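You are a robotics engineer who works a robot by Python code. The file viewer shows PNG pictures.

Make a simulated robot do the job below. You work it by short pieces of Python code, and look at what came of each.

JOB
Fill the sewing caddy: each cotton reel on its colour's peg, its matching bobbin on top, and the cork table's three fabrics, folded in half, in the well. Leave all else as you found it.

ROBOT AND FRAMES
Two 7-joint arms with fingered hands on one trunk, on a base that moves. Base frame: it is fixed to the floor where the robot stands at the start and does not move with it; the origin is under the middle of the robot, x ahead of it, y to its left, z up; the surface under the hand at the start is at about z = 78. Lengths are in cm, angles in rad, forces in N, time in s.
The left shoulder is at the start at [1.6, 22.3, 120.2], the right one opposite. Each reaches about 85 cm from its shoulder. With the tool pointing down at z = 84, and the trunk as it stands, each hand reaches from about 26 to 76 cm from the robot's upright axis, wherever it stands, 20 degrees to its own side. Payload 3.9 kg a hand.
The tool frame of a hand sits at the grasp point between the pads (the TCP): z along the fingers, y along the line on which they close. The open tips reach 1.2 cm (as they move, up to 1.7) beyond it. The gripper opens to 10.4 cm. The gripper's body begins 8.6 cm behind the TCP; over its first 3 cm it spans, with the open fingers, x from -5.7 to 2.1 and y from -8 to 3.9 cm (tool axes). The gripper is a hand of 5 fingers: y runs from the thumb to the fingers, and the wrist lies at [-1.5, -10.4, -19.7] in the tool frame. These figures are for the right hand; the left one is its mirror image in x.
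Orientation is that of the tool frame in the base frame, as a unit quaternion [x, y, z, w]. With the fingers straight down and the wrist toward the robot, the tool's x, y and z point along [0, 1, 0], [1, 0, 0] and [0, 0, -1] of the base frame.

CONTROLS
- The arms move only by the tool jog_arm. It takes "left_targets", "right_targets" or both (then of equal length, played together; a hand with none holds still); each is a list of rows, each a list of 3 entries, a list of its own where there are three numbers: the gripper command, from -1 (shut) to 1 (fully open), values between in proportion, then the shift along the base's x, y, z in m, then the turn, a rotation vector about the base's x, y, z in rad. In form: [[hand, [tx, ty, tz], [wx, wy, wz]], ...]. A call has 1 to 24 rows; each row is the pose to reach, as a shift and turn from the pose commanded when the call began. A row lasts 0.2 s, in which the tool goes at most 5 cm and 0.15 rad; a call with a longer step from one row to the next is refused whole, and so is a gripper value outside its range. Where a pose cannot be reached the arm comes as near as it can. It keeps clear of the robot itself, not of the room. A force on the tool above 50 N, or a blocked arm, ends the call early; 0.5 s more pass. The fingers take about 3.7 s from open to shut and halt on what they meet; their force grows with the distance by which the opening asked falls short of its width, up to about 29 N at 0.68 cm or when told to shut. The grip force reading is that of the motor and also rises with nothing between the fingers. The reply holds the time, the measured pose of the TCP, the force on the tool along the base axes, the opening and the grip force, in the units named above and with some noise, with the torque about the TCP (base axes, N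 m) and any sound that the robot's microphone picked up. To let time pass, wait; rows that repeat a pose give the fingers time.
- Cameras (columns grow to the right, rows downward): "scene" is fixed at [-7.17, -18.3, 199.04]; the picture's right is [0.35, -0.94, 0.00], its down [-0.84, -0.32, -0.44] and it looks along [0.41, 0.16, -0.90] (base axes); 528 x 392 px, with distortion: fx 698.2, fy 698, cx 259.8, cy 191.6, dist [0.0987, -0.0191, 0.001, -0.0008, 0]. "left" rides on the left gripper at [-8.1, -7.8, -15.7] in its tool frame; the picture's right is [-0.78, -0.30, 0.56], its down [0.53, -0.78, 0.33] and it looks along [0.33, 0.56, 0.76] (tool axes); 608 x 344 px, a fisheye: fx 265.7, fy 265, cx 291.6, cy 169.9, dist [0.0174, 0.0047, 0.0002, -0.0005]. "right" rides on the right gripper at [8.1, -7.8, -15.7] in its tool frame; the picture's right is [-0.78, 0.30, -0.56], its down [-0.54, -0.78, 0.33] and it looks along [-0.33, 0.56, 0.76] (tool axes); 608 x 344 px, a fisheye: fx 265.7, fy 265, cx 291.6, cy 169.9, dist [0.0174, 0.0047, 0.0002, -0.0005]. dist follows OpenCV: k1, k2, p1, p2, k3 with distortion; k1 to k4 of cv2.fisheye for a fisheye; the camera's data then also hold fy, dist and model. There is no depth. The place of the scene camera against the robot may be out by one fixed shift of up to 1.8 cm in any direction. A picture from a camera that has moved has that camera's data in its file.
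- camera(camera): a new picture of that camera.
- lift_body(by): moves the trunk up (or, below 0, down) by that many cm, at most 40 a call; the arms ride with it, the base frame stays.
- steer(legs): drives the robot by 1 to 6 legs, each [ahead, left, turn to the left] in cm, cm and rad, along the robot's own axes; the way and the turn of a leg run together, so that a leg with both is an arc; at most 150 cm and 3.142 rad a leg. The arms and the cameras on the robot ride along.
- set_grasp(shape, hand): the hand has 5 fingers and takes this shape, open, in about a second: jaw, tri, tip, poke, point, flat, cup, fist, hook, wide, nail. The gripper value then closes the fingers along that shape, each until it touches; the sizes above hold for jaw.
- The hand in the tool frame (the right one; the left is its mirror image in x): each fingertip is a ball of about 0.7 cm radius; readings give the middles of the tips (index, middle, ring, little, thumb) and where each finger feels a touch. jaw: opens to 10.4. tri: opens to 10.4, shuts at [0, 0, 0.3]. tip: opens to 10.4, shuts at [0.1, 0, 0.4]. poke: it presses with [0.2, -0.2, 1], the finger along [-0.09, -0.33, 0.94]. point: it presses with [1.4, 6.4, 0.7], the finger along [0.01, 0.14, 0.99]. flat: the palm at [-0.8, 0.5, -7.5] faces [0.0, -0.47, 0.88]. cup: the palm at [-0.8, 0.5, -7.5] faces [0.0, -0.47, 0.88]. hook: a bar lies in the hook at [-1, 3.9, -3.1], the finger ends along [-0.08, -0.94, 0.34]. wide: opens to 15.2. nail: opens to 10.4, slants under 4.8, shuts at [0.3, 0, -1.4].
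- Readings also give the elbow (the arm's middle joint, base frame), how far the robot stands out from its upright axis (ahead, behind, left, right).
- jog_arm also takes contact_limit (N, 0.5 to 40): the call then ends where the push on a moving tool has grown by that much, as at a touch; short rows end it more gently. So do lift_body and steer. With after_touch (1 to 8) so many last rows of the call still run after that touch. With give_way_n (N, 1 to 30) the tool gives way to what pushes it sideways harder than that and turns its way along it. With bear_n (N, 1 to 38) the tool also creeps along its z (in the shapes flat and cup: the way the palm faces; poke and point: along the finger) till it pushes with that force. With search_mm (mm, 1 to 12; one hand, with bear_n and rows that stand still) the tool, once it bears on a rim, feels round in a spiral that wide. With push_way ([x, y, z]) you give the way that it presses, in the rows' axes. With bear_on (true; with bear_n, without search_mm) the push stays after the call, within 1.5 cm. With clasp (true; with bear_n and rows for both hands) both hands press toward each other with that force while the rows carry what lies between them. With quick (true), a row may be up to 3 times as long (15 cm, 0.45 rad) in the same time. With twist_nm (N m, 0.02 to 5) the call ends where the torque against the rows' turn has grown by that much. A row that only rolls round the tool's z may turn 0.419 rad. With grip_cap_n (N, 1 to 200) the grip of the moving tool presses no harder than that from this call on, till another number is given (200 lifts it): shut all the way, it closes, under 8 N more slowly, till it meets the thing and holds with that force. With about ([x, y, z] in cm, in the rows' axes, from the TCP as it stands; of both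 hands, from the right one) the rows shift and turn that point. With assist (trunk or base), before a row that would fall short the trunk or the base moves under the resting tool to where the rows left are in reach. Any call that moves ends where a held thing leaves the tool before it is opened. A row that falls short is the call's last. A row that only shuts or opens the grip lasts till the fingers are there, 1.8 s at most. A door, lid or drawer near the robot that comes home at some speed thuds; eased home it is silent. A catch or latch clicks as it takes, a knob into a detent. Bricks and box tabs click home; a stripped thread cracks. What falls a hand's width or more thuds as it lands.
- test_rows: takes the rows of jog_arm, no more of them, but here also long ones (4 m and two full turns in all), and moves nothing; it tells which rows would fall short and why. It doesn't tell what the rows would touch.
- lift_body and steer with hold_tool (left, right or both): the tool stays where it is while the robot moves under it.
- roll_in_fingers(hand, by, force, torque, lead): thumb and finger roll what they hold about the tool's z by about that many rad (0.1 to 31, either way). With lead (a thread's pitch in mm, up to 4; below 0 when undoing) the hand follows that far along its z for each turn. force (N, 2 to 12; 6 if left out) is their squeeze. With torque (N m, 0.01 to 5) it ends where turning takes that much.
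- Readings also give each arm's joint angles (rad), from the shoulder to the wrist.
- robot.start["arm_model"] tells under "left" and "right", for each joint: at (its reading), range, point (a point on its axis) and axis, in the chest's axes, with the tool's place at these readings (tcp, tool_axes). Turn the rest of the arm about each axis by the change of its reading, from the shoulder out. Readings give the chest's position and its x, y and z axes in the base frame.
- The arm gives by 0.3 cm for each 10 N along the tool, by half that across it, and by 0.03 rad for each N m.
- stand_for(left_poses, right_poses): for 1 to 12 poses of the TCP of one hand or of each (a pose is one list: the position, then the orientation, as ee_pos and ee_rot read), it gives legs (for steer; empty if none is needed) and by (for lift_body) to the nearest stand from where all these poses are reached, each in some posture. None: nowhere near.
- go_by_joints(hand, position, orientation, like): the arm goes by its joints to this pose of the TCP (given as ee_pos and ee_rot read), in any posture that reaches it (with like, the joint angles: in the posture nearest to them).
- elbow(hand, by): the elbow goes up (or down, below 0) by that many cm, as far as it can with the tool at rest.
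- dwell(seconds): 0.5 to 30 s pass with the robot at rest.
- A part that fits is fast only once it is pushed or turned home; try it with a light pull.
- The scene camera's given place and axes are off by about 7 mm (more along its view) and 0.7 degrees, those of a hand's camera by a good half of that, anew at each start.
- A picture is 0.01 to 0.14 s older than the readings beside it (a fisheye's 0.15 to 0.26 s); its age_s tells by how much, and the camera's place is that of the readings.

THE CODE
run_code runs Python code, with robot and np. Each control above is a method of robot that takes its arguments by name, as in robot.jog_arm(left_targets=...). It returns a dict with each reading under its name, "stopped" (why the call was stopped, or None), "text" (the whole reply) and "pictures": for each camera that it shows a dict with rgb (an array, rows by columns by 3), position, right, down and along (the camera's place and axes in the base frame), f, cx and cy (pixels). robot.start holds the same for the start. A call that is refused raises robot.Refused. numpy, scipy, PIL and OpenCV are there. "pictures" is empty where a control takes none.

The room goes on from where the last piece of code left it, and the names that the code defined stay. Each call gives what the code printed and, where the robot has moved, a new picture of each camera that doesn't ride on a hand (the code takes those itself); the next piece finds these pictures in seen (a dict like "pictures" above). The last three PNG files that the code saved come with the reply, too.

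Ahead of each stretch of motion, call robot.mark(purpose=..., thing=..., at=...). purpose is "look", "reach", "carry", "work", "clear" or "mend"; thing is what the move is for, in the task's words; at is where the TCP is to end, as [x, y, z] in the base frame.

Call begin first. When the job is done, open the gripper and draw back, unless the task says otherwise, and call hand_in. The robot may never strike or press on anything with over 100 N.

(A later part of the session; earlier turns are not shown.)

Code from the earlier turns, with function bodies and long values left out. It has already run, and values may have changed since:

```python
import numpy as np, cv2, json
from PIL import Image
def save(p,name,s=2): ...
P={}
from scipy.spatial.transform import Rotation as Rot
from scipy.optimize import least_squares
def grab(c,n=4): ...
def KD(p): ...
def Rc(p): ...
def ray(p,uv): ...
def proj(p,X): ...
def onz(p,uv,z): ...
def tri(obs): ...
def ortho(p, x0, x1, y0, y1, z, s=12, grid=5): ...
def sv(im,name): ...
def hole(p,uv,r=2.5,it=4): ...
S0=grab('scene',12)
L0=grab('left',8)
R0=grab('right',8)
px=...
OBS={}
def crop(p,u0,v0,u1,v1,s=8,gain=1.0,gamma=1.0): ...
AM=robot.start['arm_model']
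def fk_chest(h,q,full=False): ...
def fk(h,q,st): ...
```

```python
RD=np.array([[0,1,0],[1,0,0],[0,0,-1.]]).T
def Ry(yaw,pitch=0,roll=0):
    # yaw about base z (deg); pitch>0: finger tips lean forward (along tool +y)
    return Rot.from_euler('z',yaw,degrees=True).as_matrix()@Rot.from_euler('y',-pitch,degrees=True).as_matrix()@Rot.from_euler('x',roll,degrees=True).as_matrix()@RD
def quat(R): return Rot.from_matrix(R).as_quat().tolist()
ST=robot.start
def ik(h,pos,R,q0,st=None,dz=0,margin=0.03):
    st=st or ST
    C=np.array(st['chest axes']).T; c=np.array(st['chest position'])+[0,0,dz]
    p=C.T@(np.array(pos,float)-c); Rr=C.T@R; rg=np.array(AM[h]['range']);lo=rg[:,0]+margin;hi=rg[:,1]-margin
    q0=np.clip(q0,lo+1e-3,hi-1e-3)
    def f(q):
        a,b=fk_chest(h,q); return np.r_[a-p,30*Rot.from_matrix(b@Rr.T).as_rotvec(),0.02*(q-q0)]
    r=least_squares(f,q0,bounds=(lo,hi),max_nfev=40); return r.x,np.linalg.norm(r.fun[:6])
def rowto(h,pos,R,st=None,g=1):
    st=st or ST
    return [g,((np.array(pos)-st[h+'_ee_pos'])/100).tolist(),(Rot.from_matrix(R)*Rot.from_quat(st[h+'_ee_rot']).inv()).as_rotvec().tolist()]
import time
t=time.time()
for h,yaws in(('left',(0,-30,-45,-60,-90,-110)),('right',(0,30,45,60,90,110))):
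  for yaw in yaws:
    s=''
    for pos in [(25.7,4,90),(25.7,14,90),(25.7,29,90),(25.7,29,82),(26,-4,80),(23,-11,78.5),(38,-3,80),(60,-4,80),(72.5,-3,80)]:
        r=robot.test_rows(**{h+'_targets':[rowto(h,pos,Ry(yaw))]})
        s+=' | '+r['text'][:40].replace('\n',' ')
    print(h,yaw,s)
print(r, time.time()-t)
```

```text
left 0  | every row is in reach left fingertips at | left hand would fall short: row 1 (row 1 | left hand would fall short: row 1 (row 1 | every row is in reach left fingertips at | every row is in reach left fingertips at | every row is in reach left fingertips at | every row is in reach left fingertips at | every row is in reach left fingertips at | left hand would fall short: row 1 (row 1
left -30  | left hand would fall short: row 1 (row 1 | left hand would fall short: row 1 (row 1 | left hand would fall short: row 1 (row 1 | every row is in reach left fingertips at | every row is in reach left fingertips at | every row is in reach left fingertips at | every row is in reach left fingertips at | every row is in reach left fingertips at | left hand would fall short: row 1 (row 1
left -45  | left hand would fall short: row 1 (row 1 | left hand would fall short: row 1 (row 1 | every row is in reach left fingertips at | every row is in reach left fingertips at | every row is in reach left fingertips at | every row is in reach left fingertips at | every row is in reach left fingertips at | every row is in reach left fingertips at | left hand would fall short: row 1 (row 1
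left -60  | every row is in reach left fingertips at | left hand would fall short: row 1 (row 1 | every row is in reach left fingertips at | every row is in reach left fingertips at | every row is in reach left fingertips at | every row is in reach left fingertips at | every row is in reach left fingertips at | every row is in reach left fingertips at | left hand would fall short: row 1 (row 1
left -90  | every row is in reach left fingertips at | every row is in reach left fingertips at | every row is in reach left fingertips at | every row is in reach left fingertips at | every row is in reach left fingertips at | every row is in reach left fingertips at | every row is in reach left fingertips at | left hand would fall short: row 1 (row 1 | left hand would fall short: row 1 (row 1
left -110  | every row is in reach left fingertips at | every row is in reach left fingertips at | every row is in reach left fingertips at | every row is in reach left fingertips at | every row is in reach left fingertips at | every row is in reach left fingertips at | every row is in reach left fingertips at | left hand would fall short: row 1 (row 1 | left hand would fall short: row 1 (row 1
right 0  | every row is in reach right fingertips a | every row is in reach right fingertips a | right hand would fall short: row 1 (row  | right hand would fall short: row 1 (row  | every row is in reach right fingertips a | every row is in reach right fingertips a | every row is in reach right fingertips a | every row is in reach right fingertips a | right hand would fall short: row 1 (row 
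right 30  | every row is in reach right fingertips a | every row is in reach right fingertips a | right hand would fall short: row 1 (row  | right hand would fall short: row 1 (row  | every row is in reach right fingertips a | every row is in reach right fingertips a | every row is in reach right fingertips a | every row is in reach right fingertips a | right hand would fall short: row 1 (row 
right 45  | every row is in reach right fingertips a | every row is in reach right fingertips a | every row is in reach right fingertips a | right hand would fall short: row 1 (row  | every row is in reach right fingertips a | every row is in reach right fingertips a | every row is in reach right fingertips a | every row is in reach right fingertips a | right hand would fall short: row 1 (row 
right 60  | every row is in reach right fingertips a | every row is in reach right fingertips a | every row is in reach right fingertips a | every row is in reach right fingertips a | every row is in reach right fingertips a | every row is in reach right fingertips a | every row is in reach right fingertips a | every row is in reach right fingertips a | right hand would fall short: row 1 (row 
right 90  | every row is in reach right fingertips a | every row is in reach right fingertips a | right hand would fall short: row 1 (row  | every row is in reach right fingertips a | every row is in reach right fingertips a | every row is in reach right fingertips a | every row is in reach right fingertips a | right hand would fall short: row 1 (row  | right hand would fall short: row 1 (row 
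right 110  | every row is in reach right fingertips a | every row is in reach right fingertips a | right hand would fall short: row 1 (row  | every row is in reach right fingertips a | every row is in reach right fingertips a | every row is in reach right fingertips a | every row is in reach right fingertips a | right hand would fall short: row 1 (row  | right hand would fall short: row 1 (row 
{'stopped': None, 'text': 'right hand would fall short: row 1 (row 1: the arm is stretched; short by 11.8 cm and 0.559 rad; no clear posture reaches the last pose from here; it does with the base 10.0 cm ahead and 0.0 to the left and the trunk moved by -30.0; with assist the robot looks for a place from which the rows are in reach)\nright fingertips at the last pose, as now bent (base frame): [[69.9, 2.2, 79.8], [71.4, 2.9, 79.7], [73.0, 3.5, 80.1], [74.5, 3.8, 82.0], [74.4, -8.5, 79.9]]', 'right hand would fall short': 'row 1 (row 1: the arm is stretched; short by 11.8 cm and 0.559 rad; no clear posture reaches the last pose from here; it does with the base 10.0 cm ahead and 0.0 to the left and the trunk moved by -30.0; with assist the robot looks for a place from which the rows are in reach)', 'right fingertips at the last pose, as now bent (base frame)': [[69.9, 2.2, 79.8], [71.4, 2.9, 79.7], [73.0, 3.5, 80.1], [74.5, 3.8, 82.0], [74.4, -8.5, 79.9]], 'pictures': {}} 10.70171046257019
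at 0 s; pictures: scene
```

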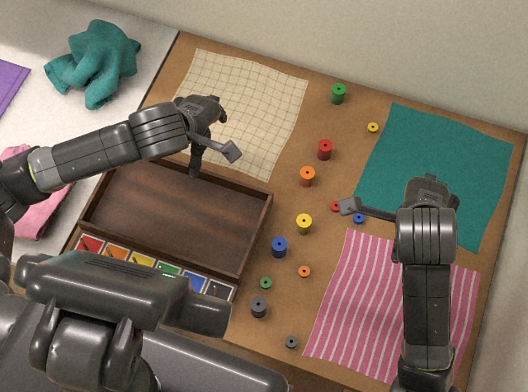

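```python
def tr(h,pos,R):
    r=robot.test_rows(**{h+'_targets':[rowto(h,pos,R)]}); return r['text'].split('\n')[0]
for h,pos,R in [('right',(72.5,-3,80),Ry(0)),('right',(72.5,-3,80),Ry(20)),('right',(72.5,-3,80),Ry(20,15)),('right',(72.5,-3,80),Ry(20,25)),('right',(68.5,-11.5,78.5),Ry(15)),('right',(68.5,-11.5,78.5),Ry(45)),
  ('right',(25.7,29,90),Ry(90)),('right',(25.7,29,90),Ry(75)),('right',(25.7,29,90),Ry(30)),('right',(25.7,29,82),Ry(45)),('left',(25.7,14,90),Ry(-60)),('left',(25.7,14,90),Ry(0)),('left',(25.7,14,90),Ry(-30)),('left',(72.5,-3,80),Ry(-20))]:
    print(h,pos,tr(h,pos,R))
print(robot.stand_for(right_poses=[[72.5,-3,80]+quat(Ry(20))]))
print(robot.stand_for(right_poses=[[72.5,-3,80]+quat(Ry(20)),[25.7,14,90]+quat(Ry(60))]))
print(robot.stand_for(right_poses=[[72.5,-3,80]+quat(Ry(20)),[25.7,14,90]+quat(Ry(60)),[25.7,29,90]+quat(Ry(70)),[25.7,4,90]+quat(Ry(60)),[23,-11,78]+quat(Ry(60))]))
```

```text
right (72.5, -3, 80) right hand would fall short: row 1 (row 1: the arm is stretched; short by 3.1 cm and 0.0 rad; the last pose is in reach with the trunk moved by -20.0 cm; with assist the robot looks for a place from which the rows are in reach)
right (72.5, -3, 80) right hand would fall short: row 1 (row 1: the arm is stretched; short by 3.4 cm and 0.035 rad; the last pose is in reach with the trunk moved by -20.0 cm; with assist the robot looks for a place from which the rows are in reach)
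right (72.5, -3, 80) every row is in reach
right (72.5, -3, 80) every row is in reach
right (68.5, -11.5, 78.5) every row is in reach
right (68.5, -11.5, 78.5) right hand would fall short: row 1 (row 1: the arm is stretched; short by 1.1 cm and 0.017 rad; the last pose is in reach with the trunk moved by -15.0 cm; with assist the robot looks for a place from which the rows are in reach)
right (25.7, 29, 90) right hand would fall short: row 1 (row 1: the arm would meet the robot's body; short by 4.8 cm and 0.14 rad; the last pose is in reach with the trunk moved by 5.0 cm; with assist the robot looks for a place from which the rows are in reach)
right (25.7, 29, 90) right hand would fall short: row 1 (row 1: the arm would meet the robot's body; short by 0.8 cm and 0.017 rad; the last pose is in reach with the trunk moved by 5.0 cm; with assist the robot looks for a place from which the rows are in reach)
right (25.7, 29, 90) right hand would fall short: row 1 (row 1: the arm would meet the robot's body; short by 3.1 cm and 0.035 rad; no clear posture reaches the last pose from here; it does with the base 0.0 cm ahead and 10.0 to the left; it does with the tool turned by [0.227, 0.14, 0.0] rad about the base axes; with assist the robot looks for a place from which the rows are in reach)
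right (25.7, 29, 82) right hand would fall short: row 1 (row 1: the arm would meet the robot's body; short by 2.3 cm and 0.035 rad; the last pose is in reach with the trunk moved by -5.0 cm; with assist the robot looks for a place from which the rows are in reach)
left (25.7, 14, 90) left hand would fall short: row 1 (row 1: joint 4 at its end (1 is at the shoulder); short by 2.1 cm and 0.105 rad; the last pose is in reach with the trunk moved by 5.0 cm; with assist the robot looks for a place from which the rows are in reach)
left (25.7, 14, 90) left hand would fall short: row 1 (row 1: joint 4 at its end (1 is at the shoulder); short by 7.0 cm and 0.0 rad; no clear posture reaches the last pose from here; it does with the base 0.0 cm ahead and 10.0 to the left; it does with the tool turned by [0.0, 0.524, 0.0] rad about the base axes; with assist the robot looks for a place from which the rows are in reach)
left (25.7, 14, 90) left hand would fall short: row 1 (row 1: joint 4 at its end (1 is at the shoulder); short by 6.7 cm and 0.175 rad; the last pose is in reach with the trunk moved by -30.0 cm; with assist the robot looks for a place from which the rows are in reach)
left (72.5, -3, 80) left hand would fall short: row 1 (row 1: the arm is stretched; short by 4.9 cm and 0.052 rad; the last pose is in reach with the trunk moved by -20.0 cm; with assist the robot looks for a place from which the rows are in reach)
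{'stopped': None, 'text': 'legs: [[7.5, 0.0, 0.0]]\nby: -20.0', 'legs': [[7.5, 0.0, 0.0]], 'by': -20.0, 'pictures': {}}
{'stopped': None, 'text': 'legs: [[0.0, 0.0, 0.262]]\nby: -20.0', 'legs': [[0.0, 0.0, 0.262]], 'by': -20.0, 'pictures': {}}
{'stopped': None, 'text': 'legs: [[-7.5, 22.5, 0.0], [0.0, 0.0, 0.524]]\nby: -30.0', 'legs': [[-7.5, 22.5, 0.0], [0.0, 0.0, 0.524]], 'by': -30.0, 'pictures': {}}
at 0 s; pictures: scene
```

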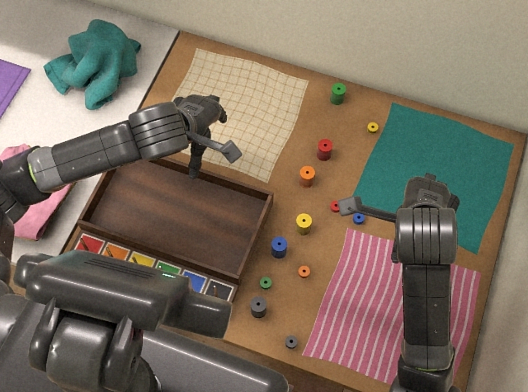

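```python
def planex(p,uv,x):
    d=ray(p,uv); t=(x-p['position'][0])/d[:,0]; return p['position']+d*t[:,None]
print('corner line R', planex(R0,np.array([[760,225],[900,140],[1080,35]])/2,77.7).round(1))
sv(crop(S0,380,60,528,392,4,1.0,1),'s.png')
sv(crop(R0,270,0,608,344,4,1.3,1),'r.png')
# bundle adjustment
def corr(p,c):
    q=dict(p); R=Rc(p); q['position']=p['position']+R@c[:3]; R2=R@Rot.from_rotvec(c[3:6]).as_matrix()
    q['right'],q['down'],q['along']=R2.T; return q
names=list(OBS)
def res(v):
    cal={'scene':v[0:6],'left':v[6:12],'right':v[12:18]}; zr,zb=v[18:20]; out=[]
    for i,k in enumerate(names):
        X=np.r_[v[20+2*i:22+2*i],zr if k[0]=='R' else zb]
        for p,uv in OBS[k]: out+=list((proj(corr(p,cal[p['name']]),X)[0]-uv)/0.2)
    out+=list(v[0:3]/1.2)+list(v[3:6]/0.008)+list(v[6:9]/.25)+list(v[9:12]/.005)+list(v[12:15]/.25)+list(v[15:18]/.005)
    return np.array(out)
v0=np.r_[np.zeros(18),81.3,78.5,np.concatenate([tri(OBS[k])[0][:2] for k in names])]
r=least_squares(res,v0,loss='soft_l1');v=r.x;print(v[:20].round(3),np.abs(r.fun).mean(),np.abs(r.fun).max())
for i,k in enumerate(names):print(k,v[20+2*i:22+2*i].round(2))
CAL={'scene':v[0:6],'left':v[6:12],'right':v[12:18]}
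OBJ={k:np.r_[v[20+2*i:22+2*i],v[18] if k[0]=='R' else v[19]] for i,k in enumerate(names)}
def C(p): return corr(p,CAL[p['name']])
for z in (77.3,78):
  print(z,'caddy foot corner',onz(C(R0),[(430/5,60+330/5)],z).round(1))
  print('cloth corners',onz(C(R0),[(457/5,60+202/5),(895/5,60+464/5),(858/5,60+612/5)],z).round(2),onz(C(L0),[(400+80/5,60+566/5),(400+533/5,60+210/5),(400+684/5,60+303/5)],z).round(2))
print('caddy top corner',tri([(C(R0),(418/5-.5,60+249/5-.5)),(C(L0),(400+237/5-.5,60+571/5-.5)),(C(S0),(821/3-.5,579/3-.5))]))
```

```text
corner line R [[ 77.7 -39.4  87.8]
 [ 77.7 -39.4 105. ]
 [ 77.7 -39.6 123.9]]
[-9.4500e-01  4.0100e-01  4.4500e-01  1.0000e-03 -5.0000e-03 -1.0000e-03
 -4.9000e-02  6.1000e-02  1.3000e-02 -2.0000e-03  1.0000e-03 -7.0000e-03
  1.1700e-01  1.2000e-02  3.8000e-02 -1.0000e-03  3.0000e-03  7.0000e-03
  8.0905e+01  7.8270e+01] 0.2880439722122788 3.0942549712270306
Rgreen [73.95 -2.91]
Rred [60.53 -4.54]
Rorange [53.63 -3.24]
Ryellow [43.96 -5.92]
Rblue [38.02 -3.27]
Rgrey [26.19 -3.72]
Byellow [ 69.41 -11.8 ]
Bred [ 50.25 -10.33]
Bblue [ 49.4  -15.09]
Borange [35.64 -9.  ]
Bgreen [31.17 -3.23]
Bgrey [ 22.73 -11.09]
77.3 caddy foot corner [[46.8  1.3 77.3]]
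cloth corners [[ 50.53   3.49  77.3 ]
 [ 51.55 -12.45  77.3 ]
 [ 47.03 -13.85  77.3 ]] [[ 50.45   3.64  77.3 ]
 [ 51.43 -12.26  77.3 ]
 [ 46.94 -13.78  77.3 ]]
78 caddy foot corner [[46.6  1.  78. ]]
cloth corners [[ 50.22   3.14  78.  ]
 [ 51.21 -12.49  78.  ]
 [ 46.78 -13.86  78.  ]] [[ 50.18   3.68  78.  ]
 [ 51.14 -11.89  78.  ]
 [ 46.75 -13.37  78.  ]]
caddy top corner (array([46.68250327,  1.09596336, 82.13586778]), [array([0.1, 0.1]), array([ 0.1, -0.2]), array([-0.2,  0. ])])
at 0 s; pictures: s.png, r.png
```

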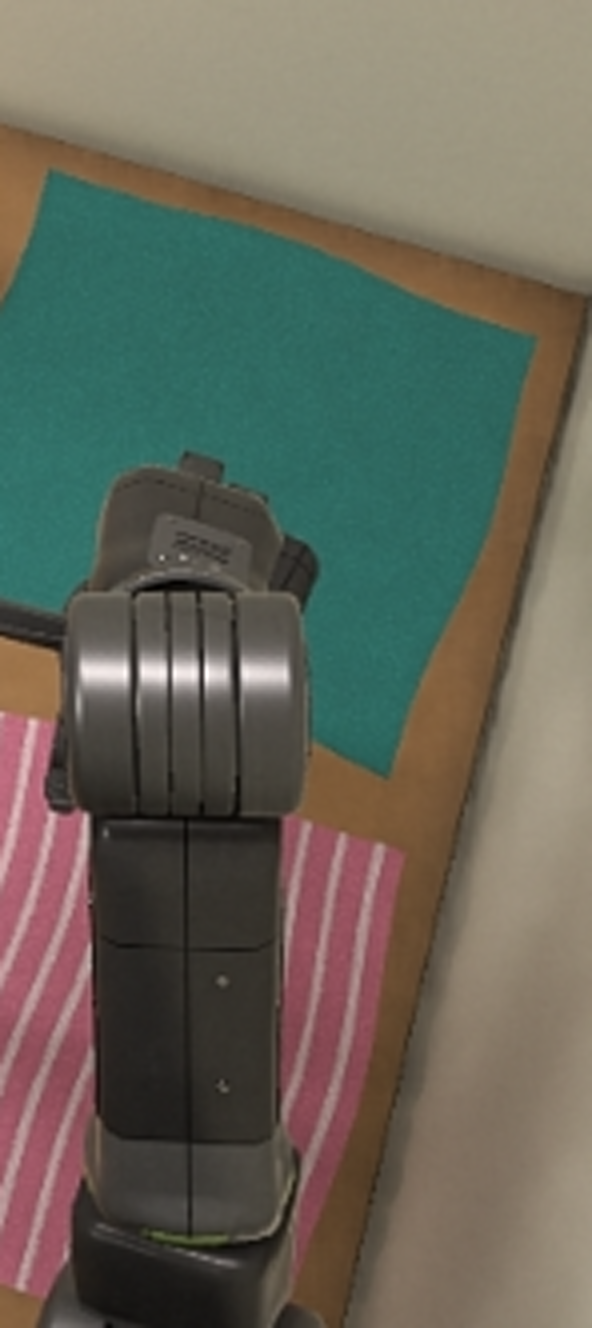

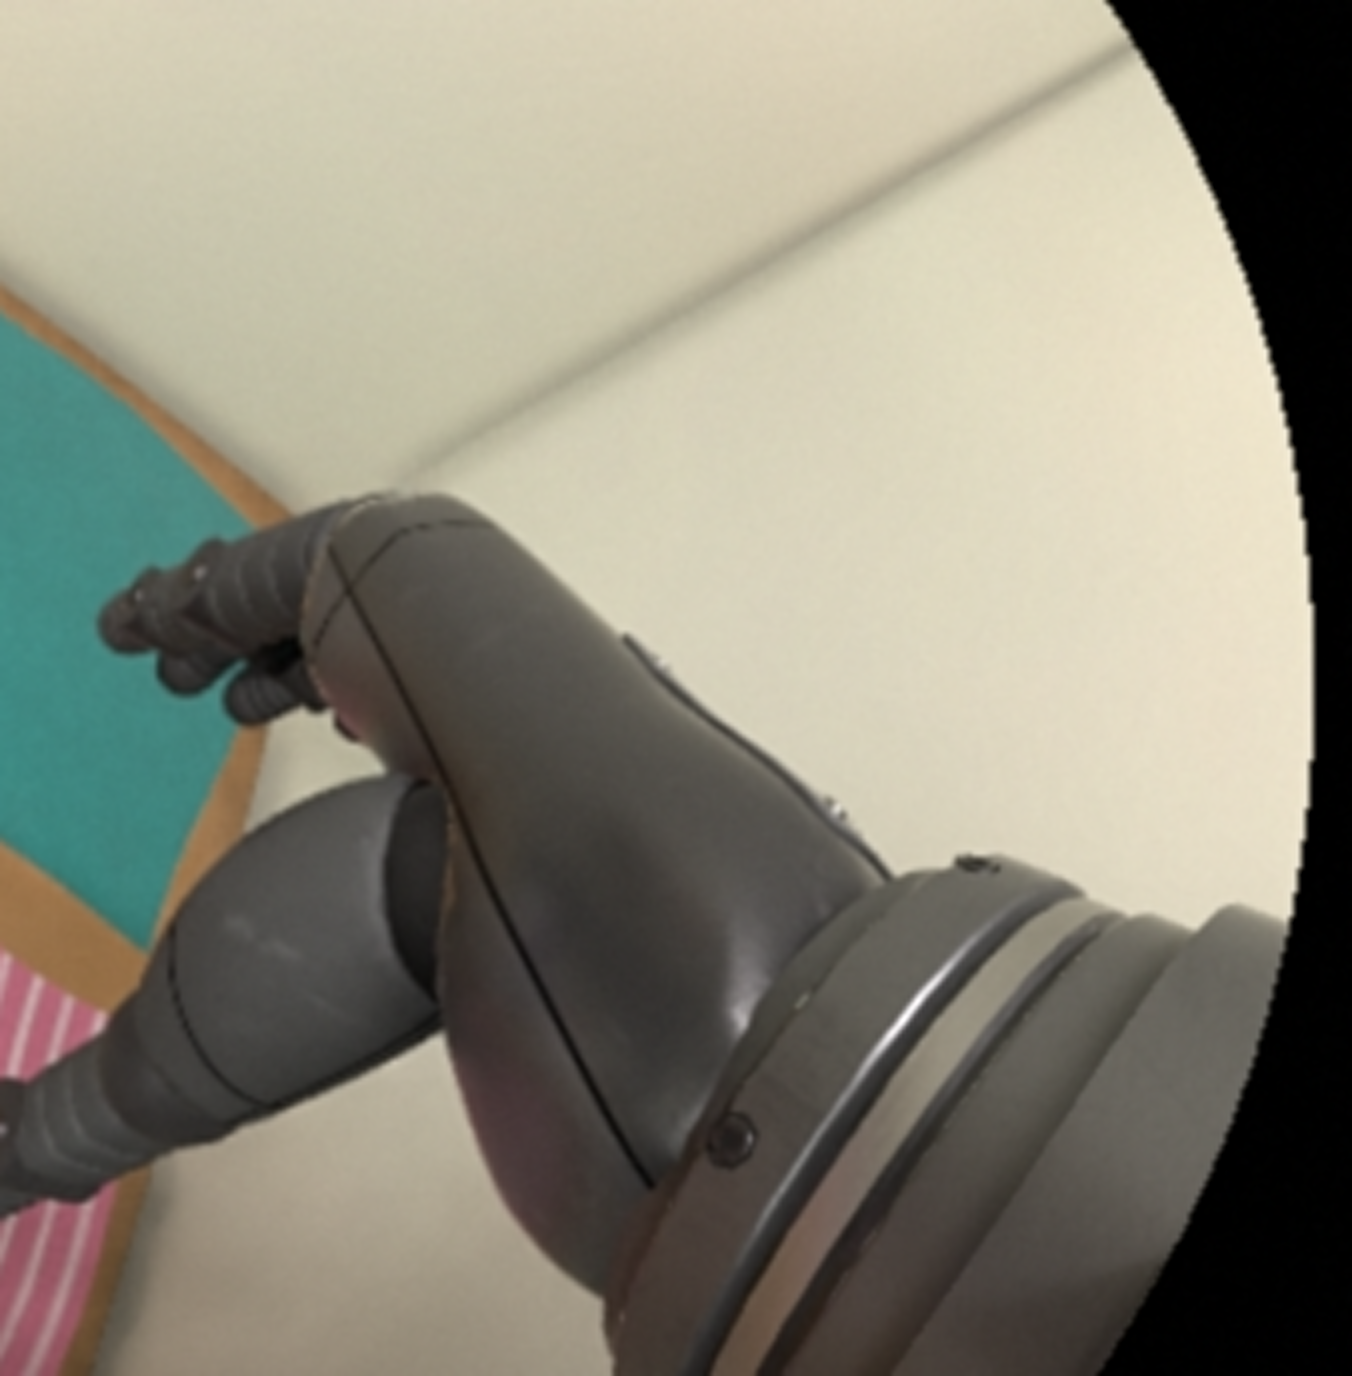

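```python
def cp(u0,v0,s,u,v): return (u0+(u+.5)/s-.5, v0+(v+.5)/s-.5)
Sc=C(S0);Rr=C(R0);Lc=C(L0)
print('board corner',tri([(Sc,cp(65,215,8,1387,560)),(Rr,cp(0,60,5,36,877))]))
print('square corner',tri([(Sc,cp(65,215,8,1352,577)),(Lc,cp(400,60,5,606,1385))]))
print('wall corner',tri([(Sc,cp(65,215,8,1392,512)),(Lc,cp(400,60,5,652,1357))]))
print('well floor',tri([(Rr,cp(0,60,5,352,279)),(Lc,cp(400,60,5,235,655))]), tri([(Sc,(797/3,606/3)),(Lc,cp(400,60,5,235,655))]))
for z in (78.5,79.5):
    print(z,onz(Sc,[cp(65,215,8,*a) for a in [(145,146),(322,208),(345,217),(522,280),(547,289),(727,353),(750,362),(932,427),(955,436),(1138,502),(1160,511),(1352,577)]],z).round(1).tolist())
for z in (84,85,86):
    print(z,onz(Sc,[cp(65,215,8,*a) for a in [(133,192),(340,265),(550,341),(761,414),(978,492),(1196,571)]],z).round(2).tolist())
print(onz(Sc,[cp(65,215,8,*a) for a in [(100,62),(1392,512)]],82.1).round(2),onz(Sc,[(321/3,511/3)],82.1))
for q4 in (0.035,0.3,0.5,2.3,2.4,2.513):
    q=np.array(AM['left']['at']);q[3]=q4;a=fk_chest('left',q,True)[2];print(q4,np.linalg.norm(a[5]-a[1]))
```

```text
board corner (array([28.77573677,  1.11095982, 78.8325465 ]), [array([0., 0.]), array([-0., -0.])])
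square corner (array([27.89160048,  1.72034903, 79.46249186]), [array([-0.8,  0. ]), array([ 0.9, -1.1])])
wall corner (array([28.79155079,  1.02852795, 82.0682876 ]), [array([-0.7,  0.1]), array([ 0.9, -1.2])])
well floor (array([45.16787424,  2.0928279 , 81.8348937 ]), [array([ 0.4, -0.4]), array([0.3, 0.6])]) (array([45.58804985,  1.96141123, 79.81917051]), [array([ 0.8, -0.6]), array([-0.1,  1.7])])
78.5 [[28.1, 31.8, 78.5], [28.2, 27.3, 78.5], [28.2, 26.7, 78.5], [28.2, 22.2, 78.5], [28.2, 21.6, 78.5], [28.2, 17.1, 78.5], [28.2, 16.5, 78.5], [28.2, 12.0, 78.5], [28.2, 11.4, 78.5], [28.2, 6.9, 78.5], [28.1, 6.4, 78.5], [28.2, 1.8, 78.5]]
79.5 [[27.8, 31.4, 79.5], [27.9, 26.9, 79.5], [27.9, 26.3, 79.5], [27.9, 21.9, 79.5], [27.9, 21.3, 79.5], [27.9, 16.8, 79.5], [27.9, 16.2, 79.5], [27.9, 11.7, 79.5], [27.9, 11.2, 79.5], [27.9, 6.7, 79.5], [27.8, 6.2, 79.5], [27.9, 1.6, 79.5]]
84 [[25.43, 29.25, 84.0], [25.45, 24.25, 84.0], [25.45, 19.2, 84.0], [25.51, 14.21, 84.0], [25.53, 9.11, 84.0], [25.54, 4.04, 84.0]]
85 [[25.14, 28.84, 85.0], [25.16, 23.89, 85.0], [25.16, 18.88, 85.0], [25.22, 13.94, 85.0], [25.24, 8.88, 85.0], [25.25, 3.85, 85.0]]
86 [[24.85, 28.44, 86.0], [24.88, 23.52, 86.0], [24.87, 18.56, 86.0], [24.93, 13.66, 86.0], [24.95, 8.65, 86.0], [24.96, 3.66, 86.0]]
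[[28.56 32.19 82.1 ]
 [28.84  0.91 82.1 ]] [[40.05308194 31.92610244 82.1       ]]
0.035 63.0512329888717
0.3 62.88162865867732
0.5 62.0239957371271
2.3 29.466883356994675
2.4 26.651964369076673
2.513 23.3954476538692
at 0 s; pictures: none, as the robot has not moved
```

```python
from scipy.spatial.transform import Slerp
from scipy.interpolate import PchipInterpolator
LOG=[]
def upd(r):
    global ST
    s=dict(ST); s.update({k:v for k,v in r.items() if k not in('pictures',)}); ST=s; LOG.append(s); return r
def pose(h,st=None):
    st=st or ST; return np.array(st[h+'_ee_pos'],float),Rot.from_quat(st[h+'_ee_rot']).as_matrix()
def gval(w): return float(np.clip(w/5.2-1,-1,1))
G={'left':1.0,'right':1.0}
CMD={h:pose(h,robot.start) for h in('left','right')}
def path(h,wps,v=4.0,w=0.12,n=None,ease=True,start=None):
    # wps: list of (pos,R); smooth path through them -> list of poses
    p0,R0_=start or CMD[h]
    Ps=[p0]+[np.array(a[0],float) for a in wps]; Rs=[R0_]
    for a in wps: Rs.append(Rs[-1] if a[1] is None else a[1])
    rv=np.array([Rot.from_matrix(R@R0_.T).as_rotvec() for R in Rs]); Ps=np.array(Ps)
    d=[max(np.linalg.norm(Ps[i+1]-Ps[i])/v,np.linalg.norm(rv[i+1]-rv[i])/w,1e-3) for i in range(len(wps))]
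    s=np.r_[0,np.cumsum(d)]; f=PchipInterpolator(s,np.c_[Ps,rv])
    ss=np.linspace(0,s[-1],400);F=f(ss)
    c=np.r_[0,np.cumsum(np.maximum(np.linalg.norm(np.diff(F[:,:3],axis=0),axis=1)/v,np.linalg.norm(np.diff(F[:,3:],axis=0),axis=1)/w)+1e-9)]
    N=n or max(1,int(np.ceil(c[-1]+(1.0 if ease and c[-1]>1 else 0))))
    wt=np.ones(N)
    if ease and N>2: wt[0]=.55;wt[-1]=.45
    u=np.cumsum(wt)/wt.sum()*c[-1]; F=f(np.interp(u,c,ss))
    return [(x[:3],Rot.from_rotvec(x[3:]).as_matrix()@R0_) for x in F]
def rows(h,poses,g=None):
    p0,R0_=CMD[h]; g=G[h] if g is None else g
    gs=g if hasattr(g,'__len__') else [g]*len(poses)
    return [[float(gg),((p-p0)/100).tolist(),Rot.from_matrix(R@R0_.T).as_rotvec().tolist()] for (p,R),gg in zip(poses,gs)]
def ypr(R):
    e=Rot.from_matrix(R@RD.T).as_euler('ZYX',degrees=True); return np.round([e[0],-e[1],e[2]],1)
def rep(r,hs):
    for h in hs:
        print(h,'pos',r[h+'_ee_pos'],'ypr',ypr(pose(h,r)[1]),'F',r[h+'_force'],'open',r[h+'_opening'],'gf',r[h+'_gripper_force'],'elb',r[h+'_elbow'],'q',r[h+'_joint angles'])
    known=set(robot.start)
    print('  t',r['time_s'],'stopped:',r['stopped'],{k:v for k,v in r.items() if k not in known},'chest',r.get('chest position'))
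def jog(L=None,R=None,gl=None,gr=None,quiet=False,**kw):
    a={}
    if L is not None and R is not None:
        n=max(len(L),len(R))
        if hasattr(gl,'__len__'): gl=list(gl)+[gl[-1]]*(n-len(gl))
        if hasattr(gr,'__len__'): gr=list(gr)+[gr[-1]]*(n-len(gr))
        L=L+[L[-1]]*(n-len(L));R=R+[R[-1]]*(n-len(R))
    if L is not None:a['left_targets']=rows('left',L,gl)
    if R is not None:a['right_targets']=rows('right',R,gr)
    r=upd(robot.jog_arm(**a,**kw))
    hs=[]
    for h,Pp in(('left',L),('right',R)):
        if Pp is None: continue
        hs.append(h);G[h]=a[h+'_targets'][-1][0]
        if r['stopped'] or 'bear_n' in kw or np.linalg.norm(pose(h)[0]-Pp[-1][0])>0.6: CMD[h]=pose(h)
        else: CMD[h]=Pp[-1]
    if not quiet: rep(r,hs)
    return r
def test(h,poses):
    return robot.test_rows(**{h+'_targets':rows(h,poses)})['text'].split('\n')[0]
def sync():
    for h in('left','right'):CMD[h]=pose(h)
print('wall x',onz(Rr,[(470/2,97/2),(560/2,162/2)],77.2).round(1),onz(Lc,[(600/2,170/2),(800/2,20/2)],77.2).round(1),onz(Sc,[(900/3,201/3),(1575/3,400/3)],77.2).round(1))
print(test('left',[(np.array(p),Ry(y)) for p,y in [((58,-2,88),-30),((60.5,-4.5,80),-30),((60,-4,88),-30),((40,12,89),-50),((25.6,20,88.5),-68),((25.6,29.5,88),-68),((25.6,29.5,82),-68),((25.6,24.5,88),-68),((25.6,19.4,88),-68),((25.6,14.4,88),-68),((25.6,4,88),-68)]]))
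robot.mark(purpose='reach',thing='red cotton reel',at=[60.5,-4.5,80.2])
r=upd(robot.set_grasp(shape='tri',hand='left'));print(r['text'])
```

```text
wall x [[ 78.1  -8.8  77.2]
 [ 78.2 -20.6  77.2]] [[ 77.2  11.7  77.2]
 [ 78.4 -12.7  77.2]] [[ 78.8   6.8  77.2]
 [ 79.  -40.5  77.2]]
every row is in reach
time_s: 0.9
left_ee_pos: [45.94, 13.22, 93.96]
left_ee_rot: [0.708, 0.706, 0.001, 0.001]
left_force: [-0.1, 0.0, 0.0]
left_torque: [-0.01, 0.0, 0.0]
left_opening: 10.2
left_gripper_force: 0.0
left_shape: tri
left_fingertips: [[-0.82, 5.81, 0.27], [0.85, 5.92, 0.39], [2.54, -0.77, -5.0], [3.64, -1.02, -5.62], [0.0, -5.87, 0.23]]
left_joint angles: [0.798, 0.578, -0.84, 2.087, 0.482, -1.705, 0.958]
left_elbow: [22.4, 39.0, 101.0]
right_ee_pos: [41.8, -22.23, 97.89]
right_ee_rot: [0.707, 0.708, -0.001, -0.001]
right_force: [-0.1, 0.0, 0.0]
right_torque: [0.0, -0.01, 0.0]
right_opening: 10.38
right_gripper_force: 0.0
right_shape: jaw
right_fingertips: [[0.57, 5.78, 0.32], [-1.12, 5.91, 0.38], [-2.74, 5.86, 0.08], [-4.3, 5.72, -1.95], [0.01, -5.83, 0.19]]
right_joint angles: [0.456, 0.319, -0.124, 2.286, 0.314, -2.009, 0.33]
right_elbow: [16.5, -32.3, 92.7]
trunk travel left (down, up): [-31.7, 7.5]
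robot x, y, heading: [0.03, -0.11, 0.002]
stands out: [54.0, 36.0, 47.0, 39.0]
chest position: [-2.28, 0.0, 120.23]
chest axes: [[0.9997, 0.0, -0.0224], [0.0, 1.0, 0.0], [0.0224, 0.0, 0.9997]]
at 1 s; pictures: scene
```

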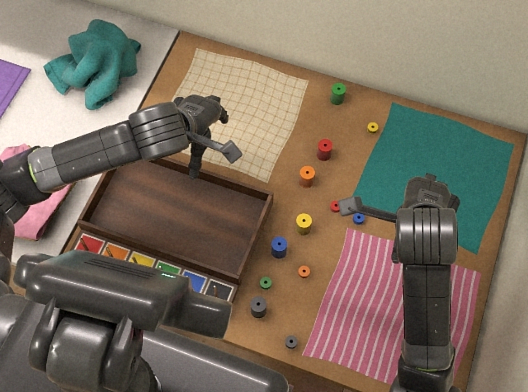

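```python
VIEWS=[]
def view(c,n=4,tag=''):
    ps=[robot.camera(camera=c)['pictures'][c] for i in range(n)]
    p=dict(ps[-1]); f=np.mean([a['rgb'].astype(np.float32) for a in ps],0); p['f32']=f;p['rgb']=f.astype(np.uint8);p['name']=c;p['tag']=tag
    for k in('position','right','down','along'): p[k]=np.mean([a[k] for a in ps],0)
    p['sd']=np.std([a['position'] for a in ps],0); p['st']=ST
    VIEWS.append(p); return p
def big(p,s=2.5,gain=1.15,gamma=.85): return crop(p,0,0,p['rgb'].shape[1],p['rgb'].shape[0],s,gain,gamma)
Pp=path('left',[((56,0,90),Ry(-22)),((60.5,-4.5,85.5),Ry(-30))],v=3.5)
r=jog(L=Pp,gl=np.linspace(.8,gval(5.2),len(Pp)))
print(r['left_fingertips'])
L1=view('left');R1=view('right');print(L1['sd'],L1['position'])
sv(big(L1),'l.png');sv(big(R1),'r.png')
```

```text
left pos [60.44, -4.48, 85.61] ypr [-29.8  -0.1   0.2] F [-0.1, 0.1, -0.2] open 5.12 gf 0.0 elb [29.7, 22.5, 103.3] q [1.018, 0.058, -0.995, 1.07, 0.623, -1.07, 0.309]
  t 4.0 stopped: None {"left joints allow a turn about the tool's z of": [0.873, -1.222]} chest [-2.21, -0.11, 120.23]
[[-0.94, 3.31, 0.41], [0.87, 3.35, 0.39], [2.48, -0.69, -5.51], [3.58, -0.83, -6.16], [-0.02, -3.28, 0.25]]
[0. 0. 0.] [ 49.63  -7.68 101.36]
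at 4 s; pictures: scene, l.png, r.png
```

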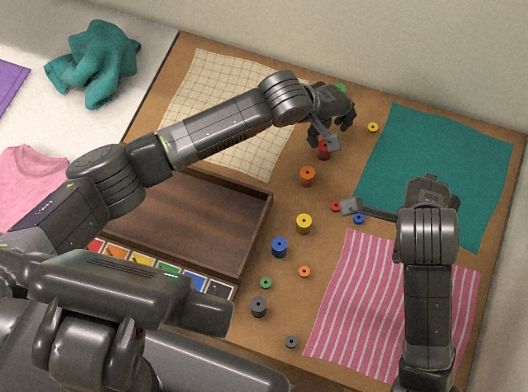

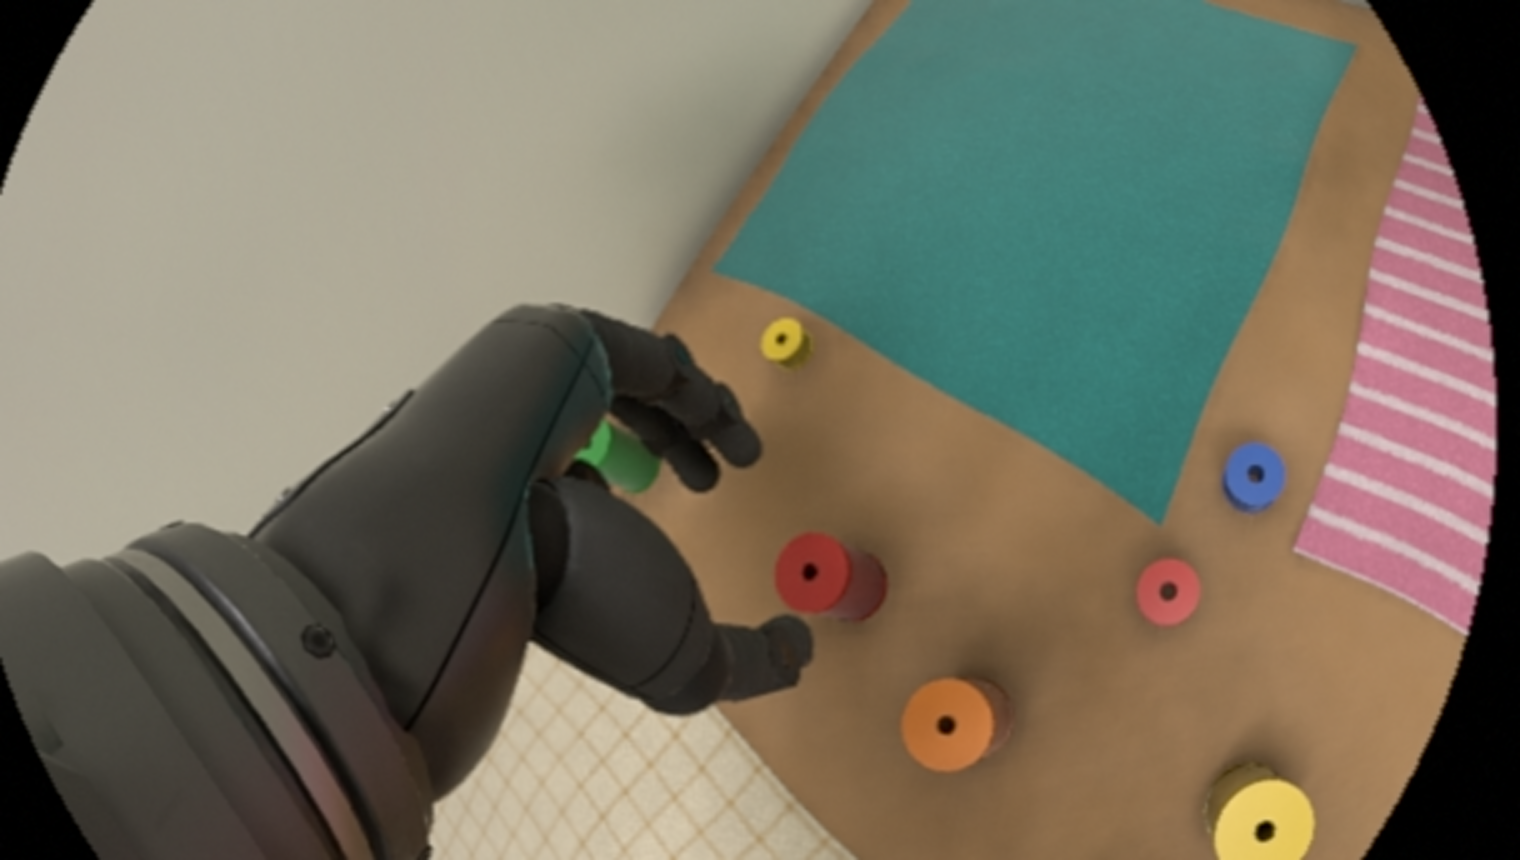

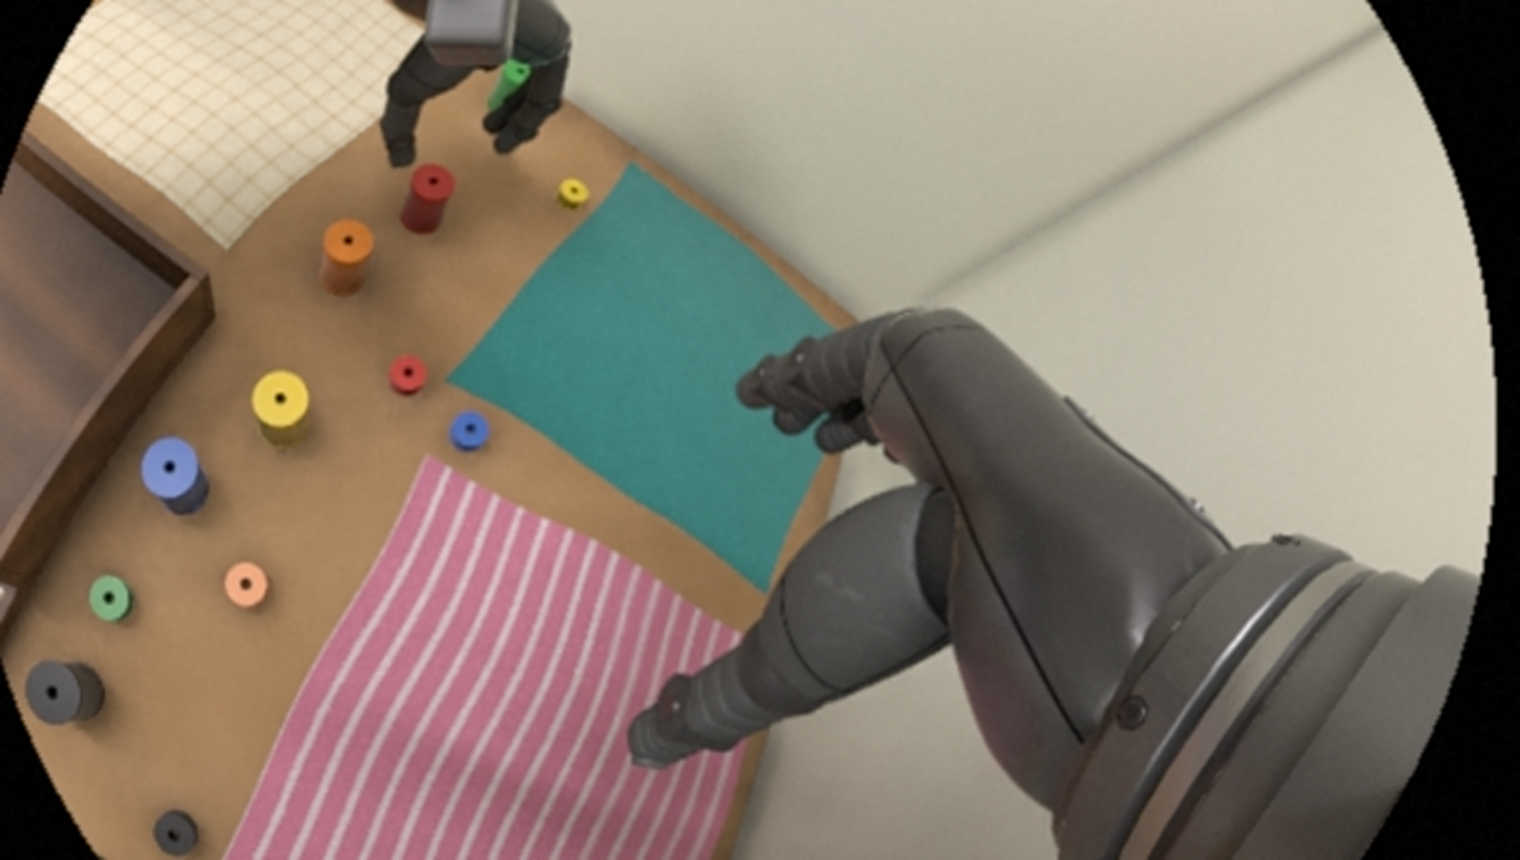

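```python
from scipy.sparse import lil_matrix
PTS={k:OBJ[k].copy() for k in OBJ}
OB=[(k,p,uv,0.25) for k in OBS for p,uv in OBS[k]]   # name, view, uv, sigma
FIX=[]  # (view, world point, uv, sigma) points known from the arm itself
ZG={'R':80.9,'B':78.3,'P':83.8}
def BA(verbose=True):
    nm=sorted({o[0] for o in OB}); vs=[]
    for o in OB:
        if not any(o[1] is a for a in vs): vs.append(o[1])
    vi=[[i for i,a in enumerate(vs) if a is o[1]][0] for o in OB]; ni=[nm.index(o[0]) for o in OB]
    gs=list(ZG); n0=18+len(gs); n1=n0+3*len(nm)
    grp=[[j for j in range(len(OB)) if vi[j]==i] for i in range(len(vs))]
    UV=np.array([o[2] for o in OB]);SG=np.array([o[3] for o in OB])[:,None];ni=np.array(ni)
    def res(v,raw=False):
        cal={'scene':v[0:6],'left':v[6:12],'right':v[12:18]}; X=v[n0:n1].reshape(-1,3); e=np.zeros((len(OB),2))
        for i,p in enumerate(vs):
            e[grp[i]]=proj(corr(p,cal[p['name']]+v[n1+6*i:n1+6*i+6]),X[ni[grp[i]]])-UV[grp[i]]
        ef=np.array([proj(corr(p,cal[p['name']]),Xw)[0]-uv for p,Xw,uv,s in FIX]).reshape(-1,2)
        if raw: return e,ef
        out=[(e/SG).ravel(),(ef/np.array([f[3] for f in FIX]).reshape(-1,1)).ravel(),v[0:3]/1.2,v[3:6]/.008,v[6:9]/.25,v[9:12]/.005,v[12:15]/.25,v[15:18]/.005]
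        out.append([(X[i,2]-v[18+gs.index(k[0])])/0.02 for i,k in enumerate(nm) if k[0] in gs])
        out.append([(v[18+i]-ZG[g])/3 for i,g in enumerate(gs)])
        out.append((v[n1:].reshape(-1,6)/[.04,.04,.04,.001,.001,.001]).ravel())
        return np.concatenate(out)
    v0=np.r_[CAL['scene'],CAL['left'],CAL['right'],[ZG[g] for g in gs],np.concatenate([PTS[k] for k in nm]),np.zeros(6*len(vs))]
    r=least_squares(res,v0,loss='soft_l1',x_scale='jac',max_nfev=25);v=r.x
    CAL.update({'scene':v[0:6],'left':v[6:12],'right':v[12:18]})
    for i,g in enumerate(gs):ZG[g]=v[18+i]
    for i,k in enumerate(nm):PTS[k]=v[n0+3*i:n0+3*i+3]
    for i,p in enumerate(vs):p['dv']=v[n1+6*i:n1+6*i+6]
    e,ef=res(v,True)
    if verbose:
        print('rms',np.sqrt((e**2).mean()).round(2),'bad',[(OB[j][0],OB[j][1]['name'],vi[j],e[j].round(1)) for j in range(len(OB)) if np.abs(e[j]).max()>3*OB[j][3]],'fix',ef.round(1).tolist())
        print({k:c.round(3).tolist() for k,c in CAL.items()},{k:round(z,2) for k,z in ZG.items()})
        print({k:PTS[k].round(2).tolist() for k in nm})
def addholes(p,keys,sig=.25):
    q=C(p)
    for k in keys:
        uv=proj(q,PTS[k])[0]; d=np.linalg.norm(PTS[k]-q['position']); rr=max(2,p['f']*0.33/d+1)
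        h=hole2(p,uv,rr); OB.append((k,p,h,sig)); print(k,uv.round(1),h.round(1),end='; ')
    print()
def hole2(p,uv,r):
    g=p['f32'].max(2); gb=cv2.GaussianBlur(g,(0,0),max(.6,r/3)); u,v=np.round(uv).astype(int); R=int(r+1)
    uu,vv=np.meshgrid(np.arange(u-R,u+R+1),np.arange(v-R,v+R+1)); uu=np.clip(uu,0,g.shape[1]-1);vv=np.clip(vv,0,g.shape[0]-1)
    a=np.where(np.hypot(uu-uv[0],vv-uv[1])<=r+.5,gb[vv,uu],1e9); i=np.unravel_index(a.argmin(),a.shape); u,v=float(uu[i]),float(vv[i])
    R=int(r+4)
    for i in range(5):
        uu,vv=np.meshgrid(np.arange(int(round(u))-R,int(round(u))+R+1),np.arange(int(round(v))-R,int(round(v))+R+1))
        uu=np.clip(uu,0,g.shape[1]-1);vv=np.clip(vv,0,g.shape[0]-1)
        d=np.hypot(uu-u,vv-v); Gg=g[vv,uu]; bg=np.median(Gg[(d>r)&(d<r+1.5)]); dk=bg-Gg[d<r].min()
        w=np.clip(bg-Gg-0.15*dk,0,0.45*dk)*(d<r+.3)
        if w.sum()<=0: break
        u=(w*uu).sum()/w.sum(); v=(w*vv).sum()/w.sum()
    return np.array([u,v])
def tips(h,st):
    p,R=pose(h,st); return np.array(st[h+'_fingertips'])@R.T+p
def draw(p,box,s,items,gain=1.3,gamma=.75):
    im=crop(p,*box,s,gain,gamma).copy(); q=C(p)
    for X,col in items:
        uv=(proj(q,X)-box[:2]+.5)*s-.5
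        if len(uv)==1: cv2.drawMarker(im,tuple(np.round(uv[0]).astype(int).tolist()),col,cv2.MARKER_CROSS,12,1)
        else: cv2.polylines(im,[np.round(uv).astype(np.int32)],False,col,1,cv2.LINE_AA)
    return im
def circ(c,r,n=(0,0,1),N=40):
    n=np.array(n,float);n/=np.linalg.norm(n);a=np.cross(n,[1,0.1,0.2]);a/=np.linalg.norm(a);b=np.cross(n,a);t=np.linspace(0,2*np.pi,N)
    return np.array(c)+r*(np.outer(np.cos(t),a)+np.outer(np.sin(t),b))
def ball(p,c,r): return circ(c,r,np.array(c)-C(p)['position'])
addholes(L1,['Rred','Rorange','Ryellow','Bred','Bblue','Byellow'])
BA()
T=tips('left',L1['st'])
it=[(ball(L1,T[i],.7),(0,255,255)) for i in(0,1,4)]
for k in('Rred','Rorange'): it+=[(circ(PTS[k],1.4),(0,255,0)),(circ(PTS[k]-[0,0,3.8],1.4),(0,255,0))]
sv(draw(L1,(250,140,420,320),7,it),'l.png')
sv(draw(R1,(130,20,250,130),8,[(ball(R1,T[i],.7),(0,255,255)) for i in(0,1,4)]+it[3:]),'r.png')
```

```text
Rred [323.4 225.6] [323.5 228.3]; Rorange [377.2 285.8] [378.  289.6]; Ryellow [503.3 327.8] [505.5 332.1]; Bred [465.1 233.2] [466.8 236.1]; Bblue [499.7 187. ] [501.9 189.1]; Byellow [312.4 134.3] [312.1 135.2]; 
rms 0.09 bad [] fix []
{'scene': [-1.048, 0.208, 2.288, -0.0, -0.005, -0.0], 'left': [-0.007, 0.093, -0.06, -0.001, 0.004, -0.006], 'right': [-0.075, -0.071, -0.047, -0.002, 0.002, 0.009]} {'R': np.float64(81.54), 'B': np.float64(78.95), 'P': np.float64(83.8)}
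{'Bblue': [49.03, -14.83, 78.95], 'Bgreen': [31.17, -3.17, 78.95], 'Bgrey': [22.89, -10.87, 78.95], 'Borange': [35.55, -8.83, 78.95], 'Bred': [49.87, -10.15, 78.95], 'Byellow': [68.64, -11.62, 78.95], 'Rblue': [37.89, -3.22, 81.53], 'Rgreen': [73.08, -2.91, 81.54], 'Rgrey': [26.28, -3.65, 81.54], 'Rorange': [53.18, -3.21, 81.53], 'Rred': [59.93, -4.49, 81.54], 'Ryellow': [43.7, -5.83, 81.54]}
at 4 s; pictures: l.png, r.png
```

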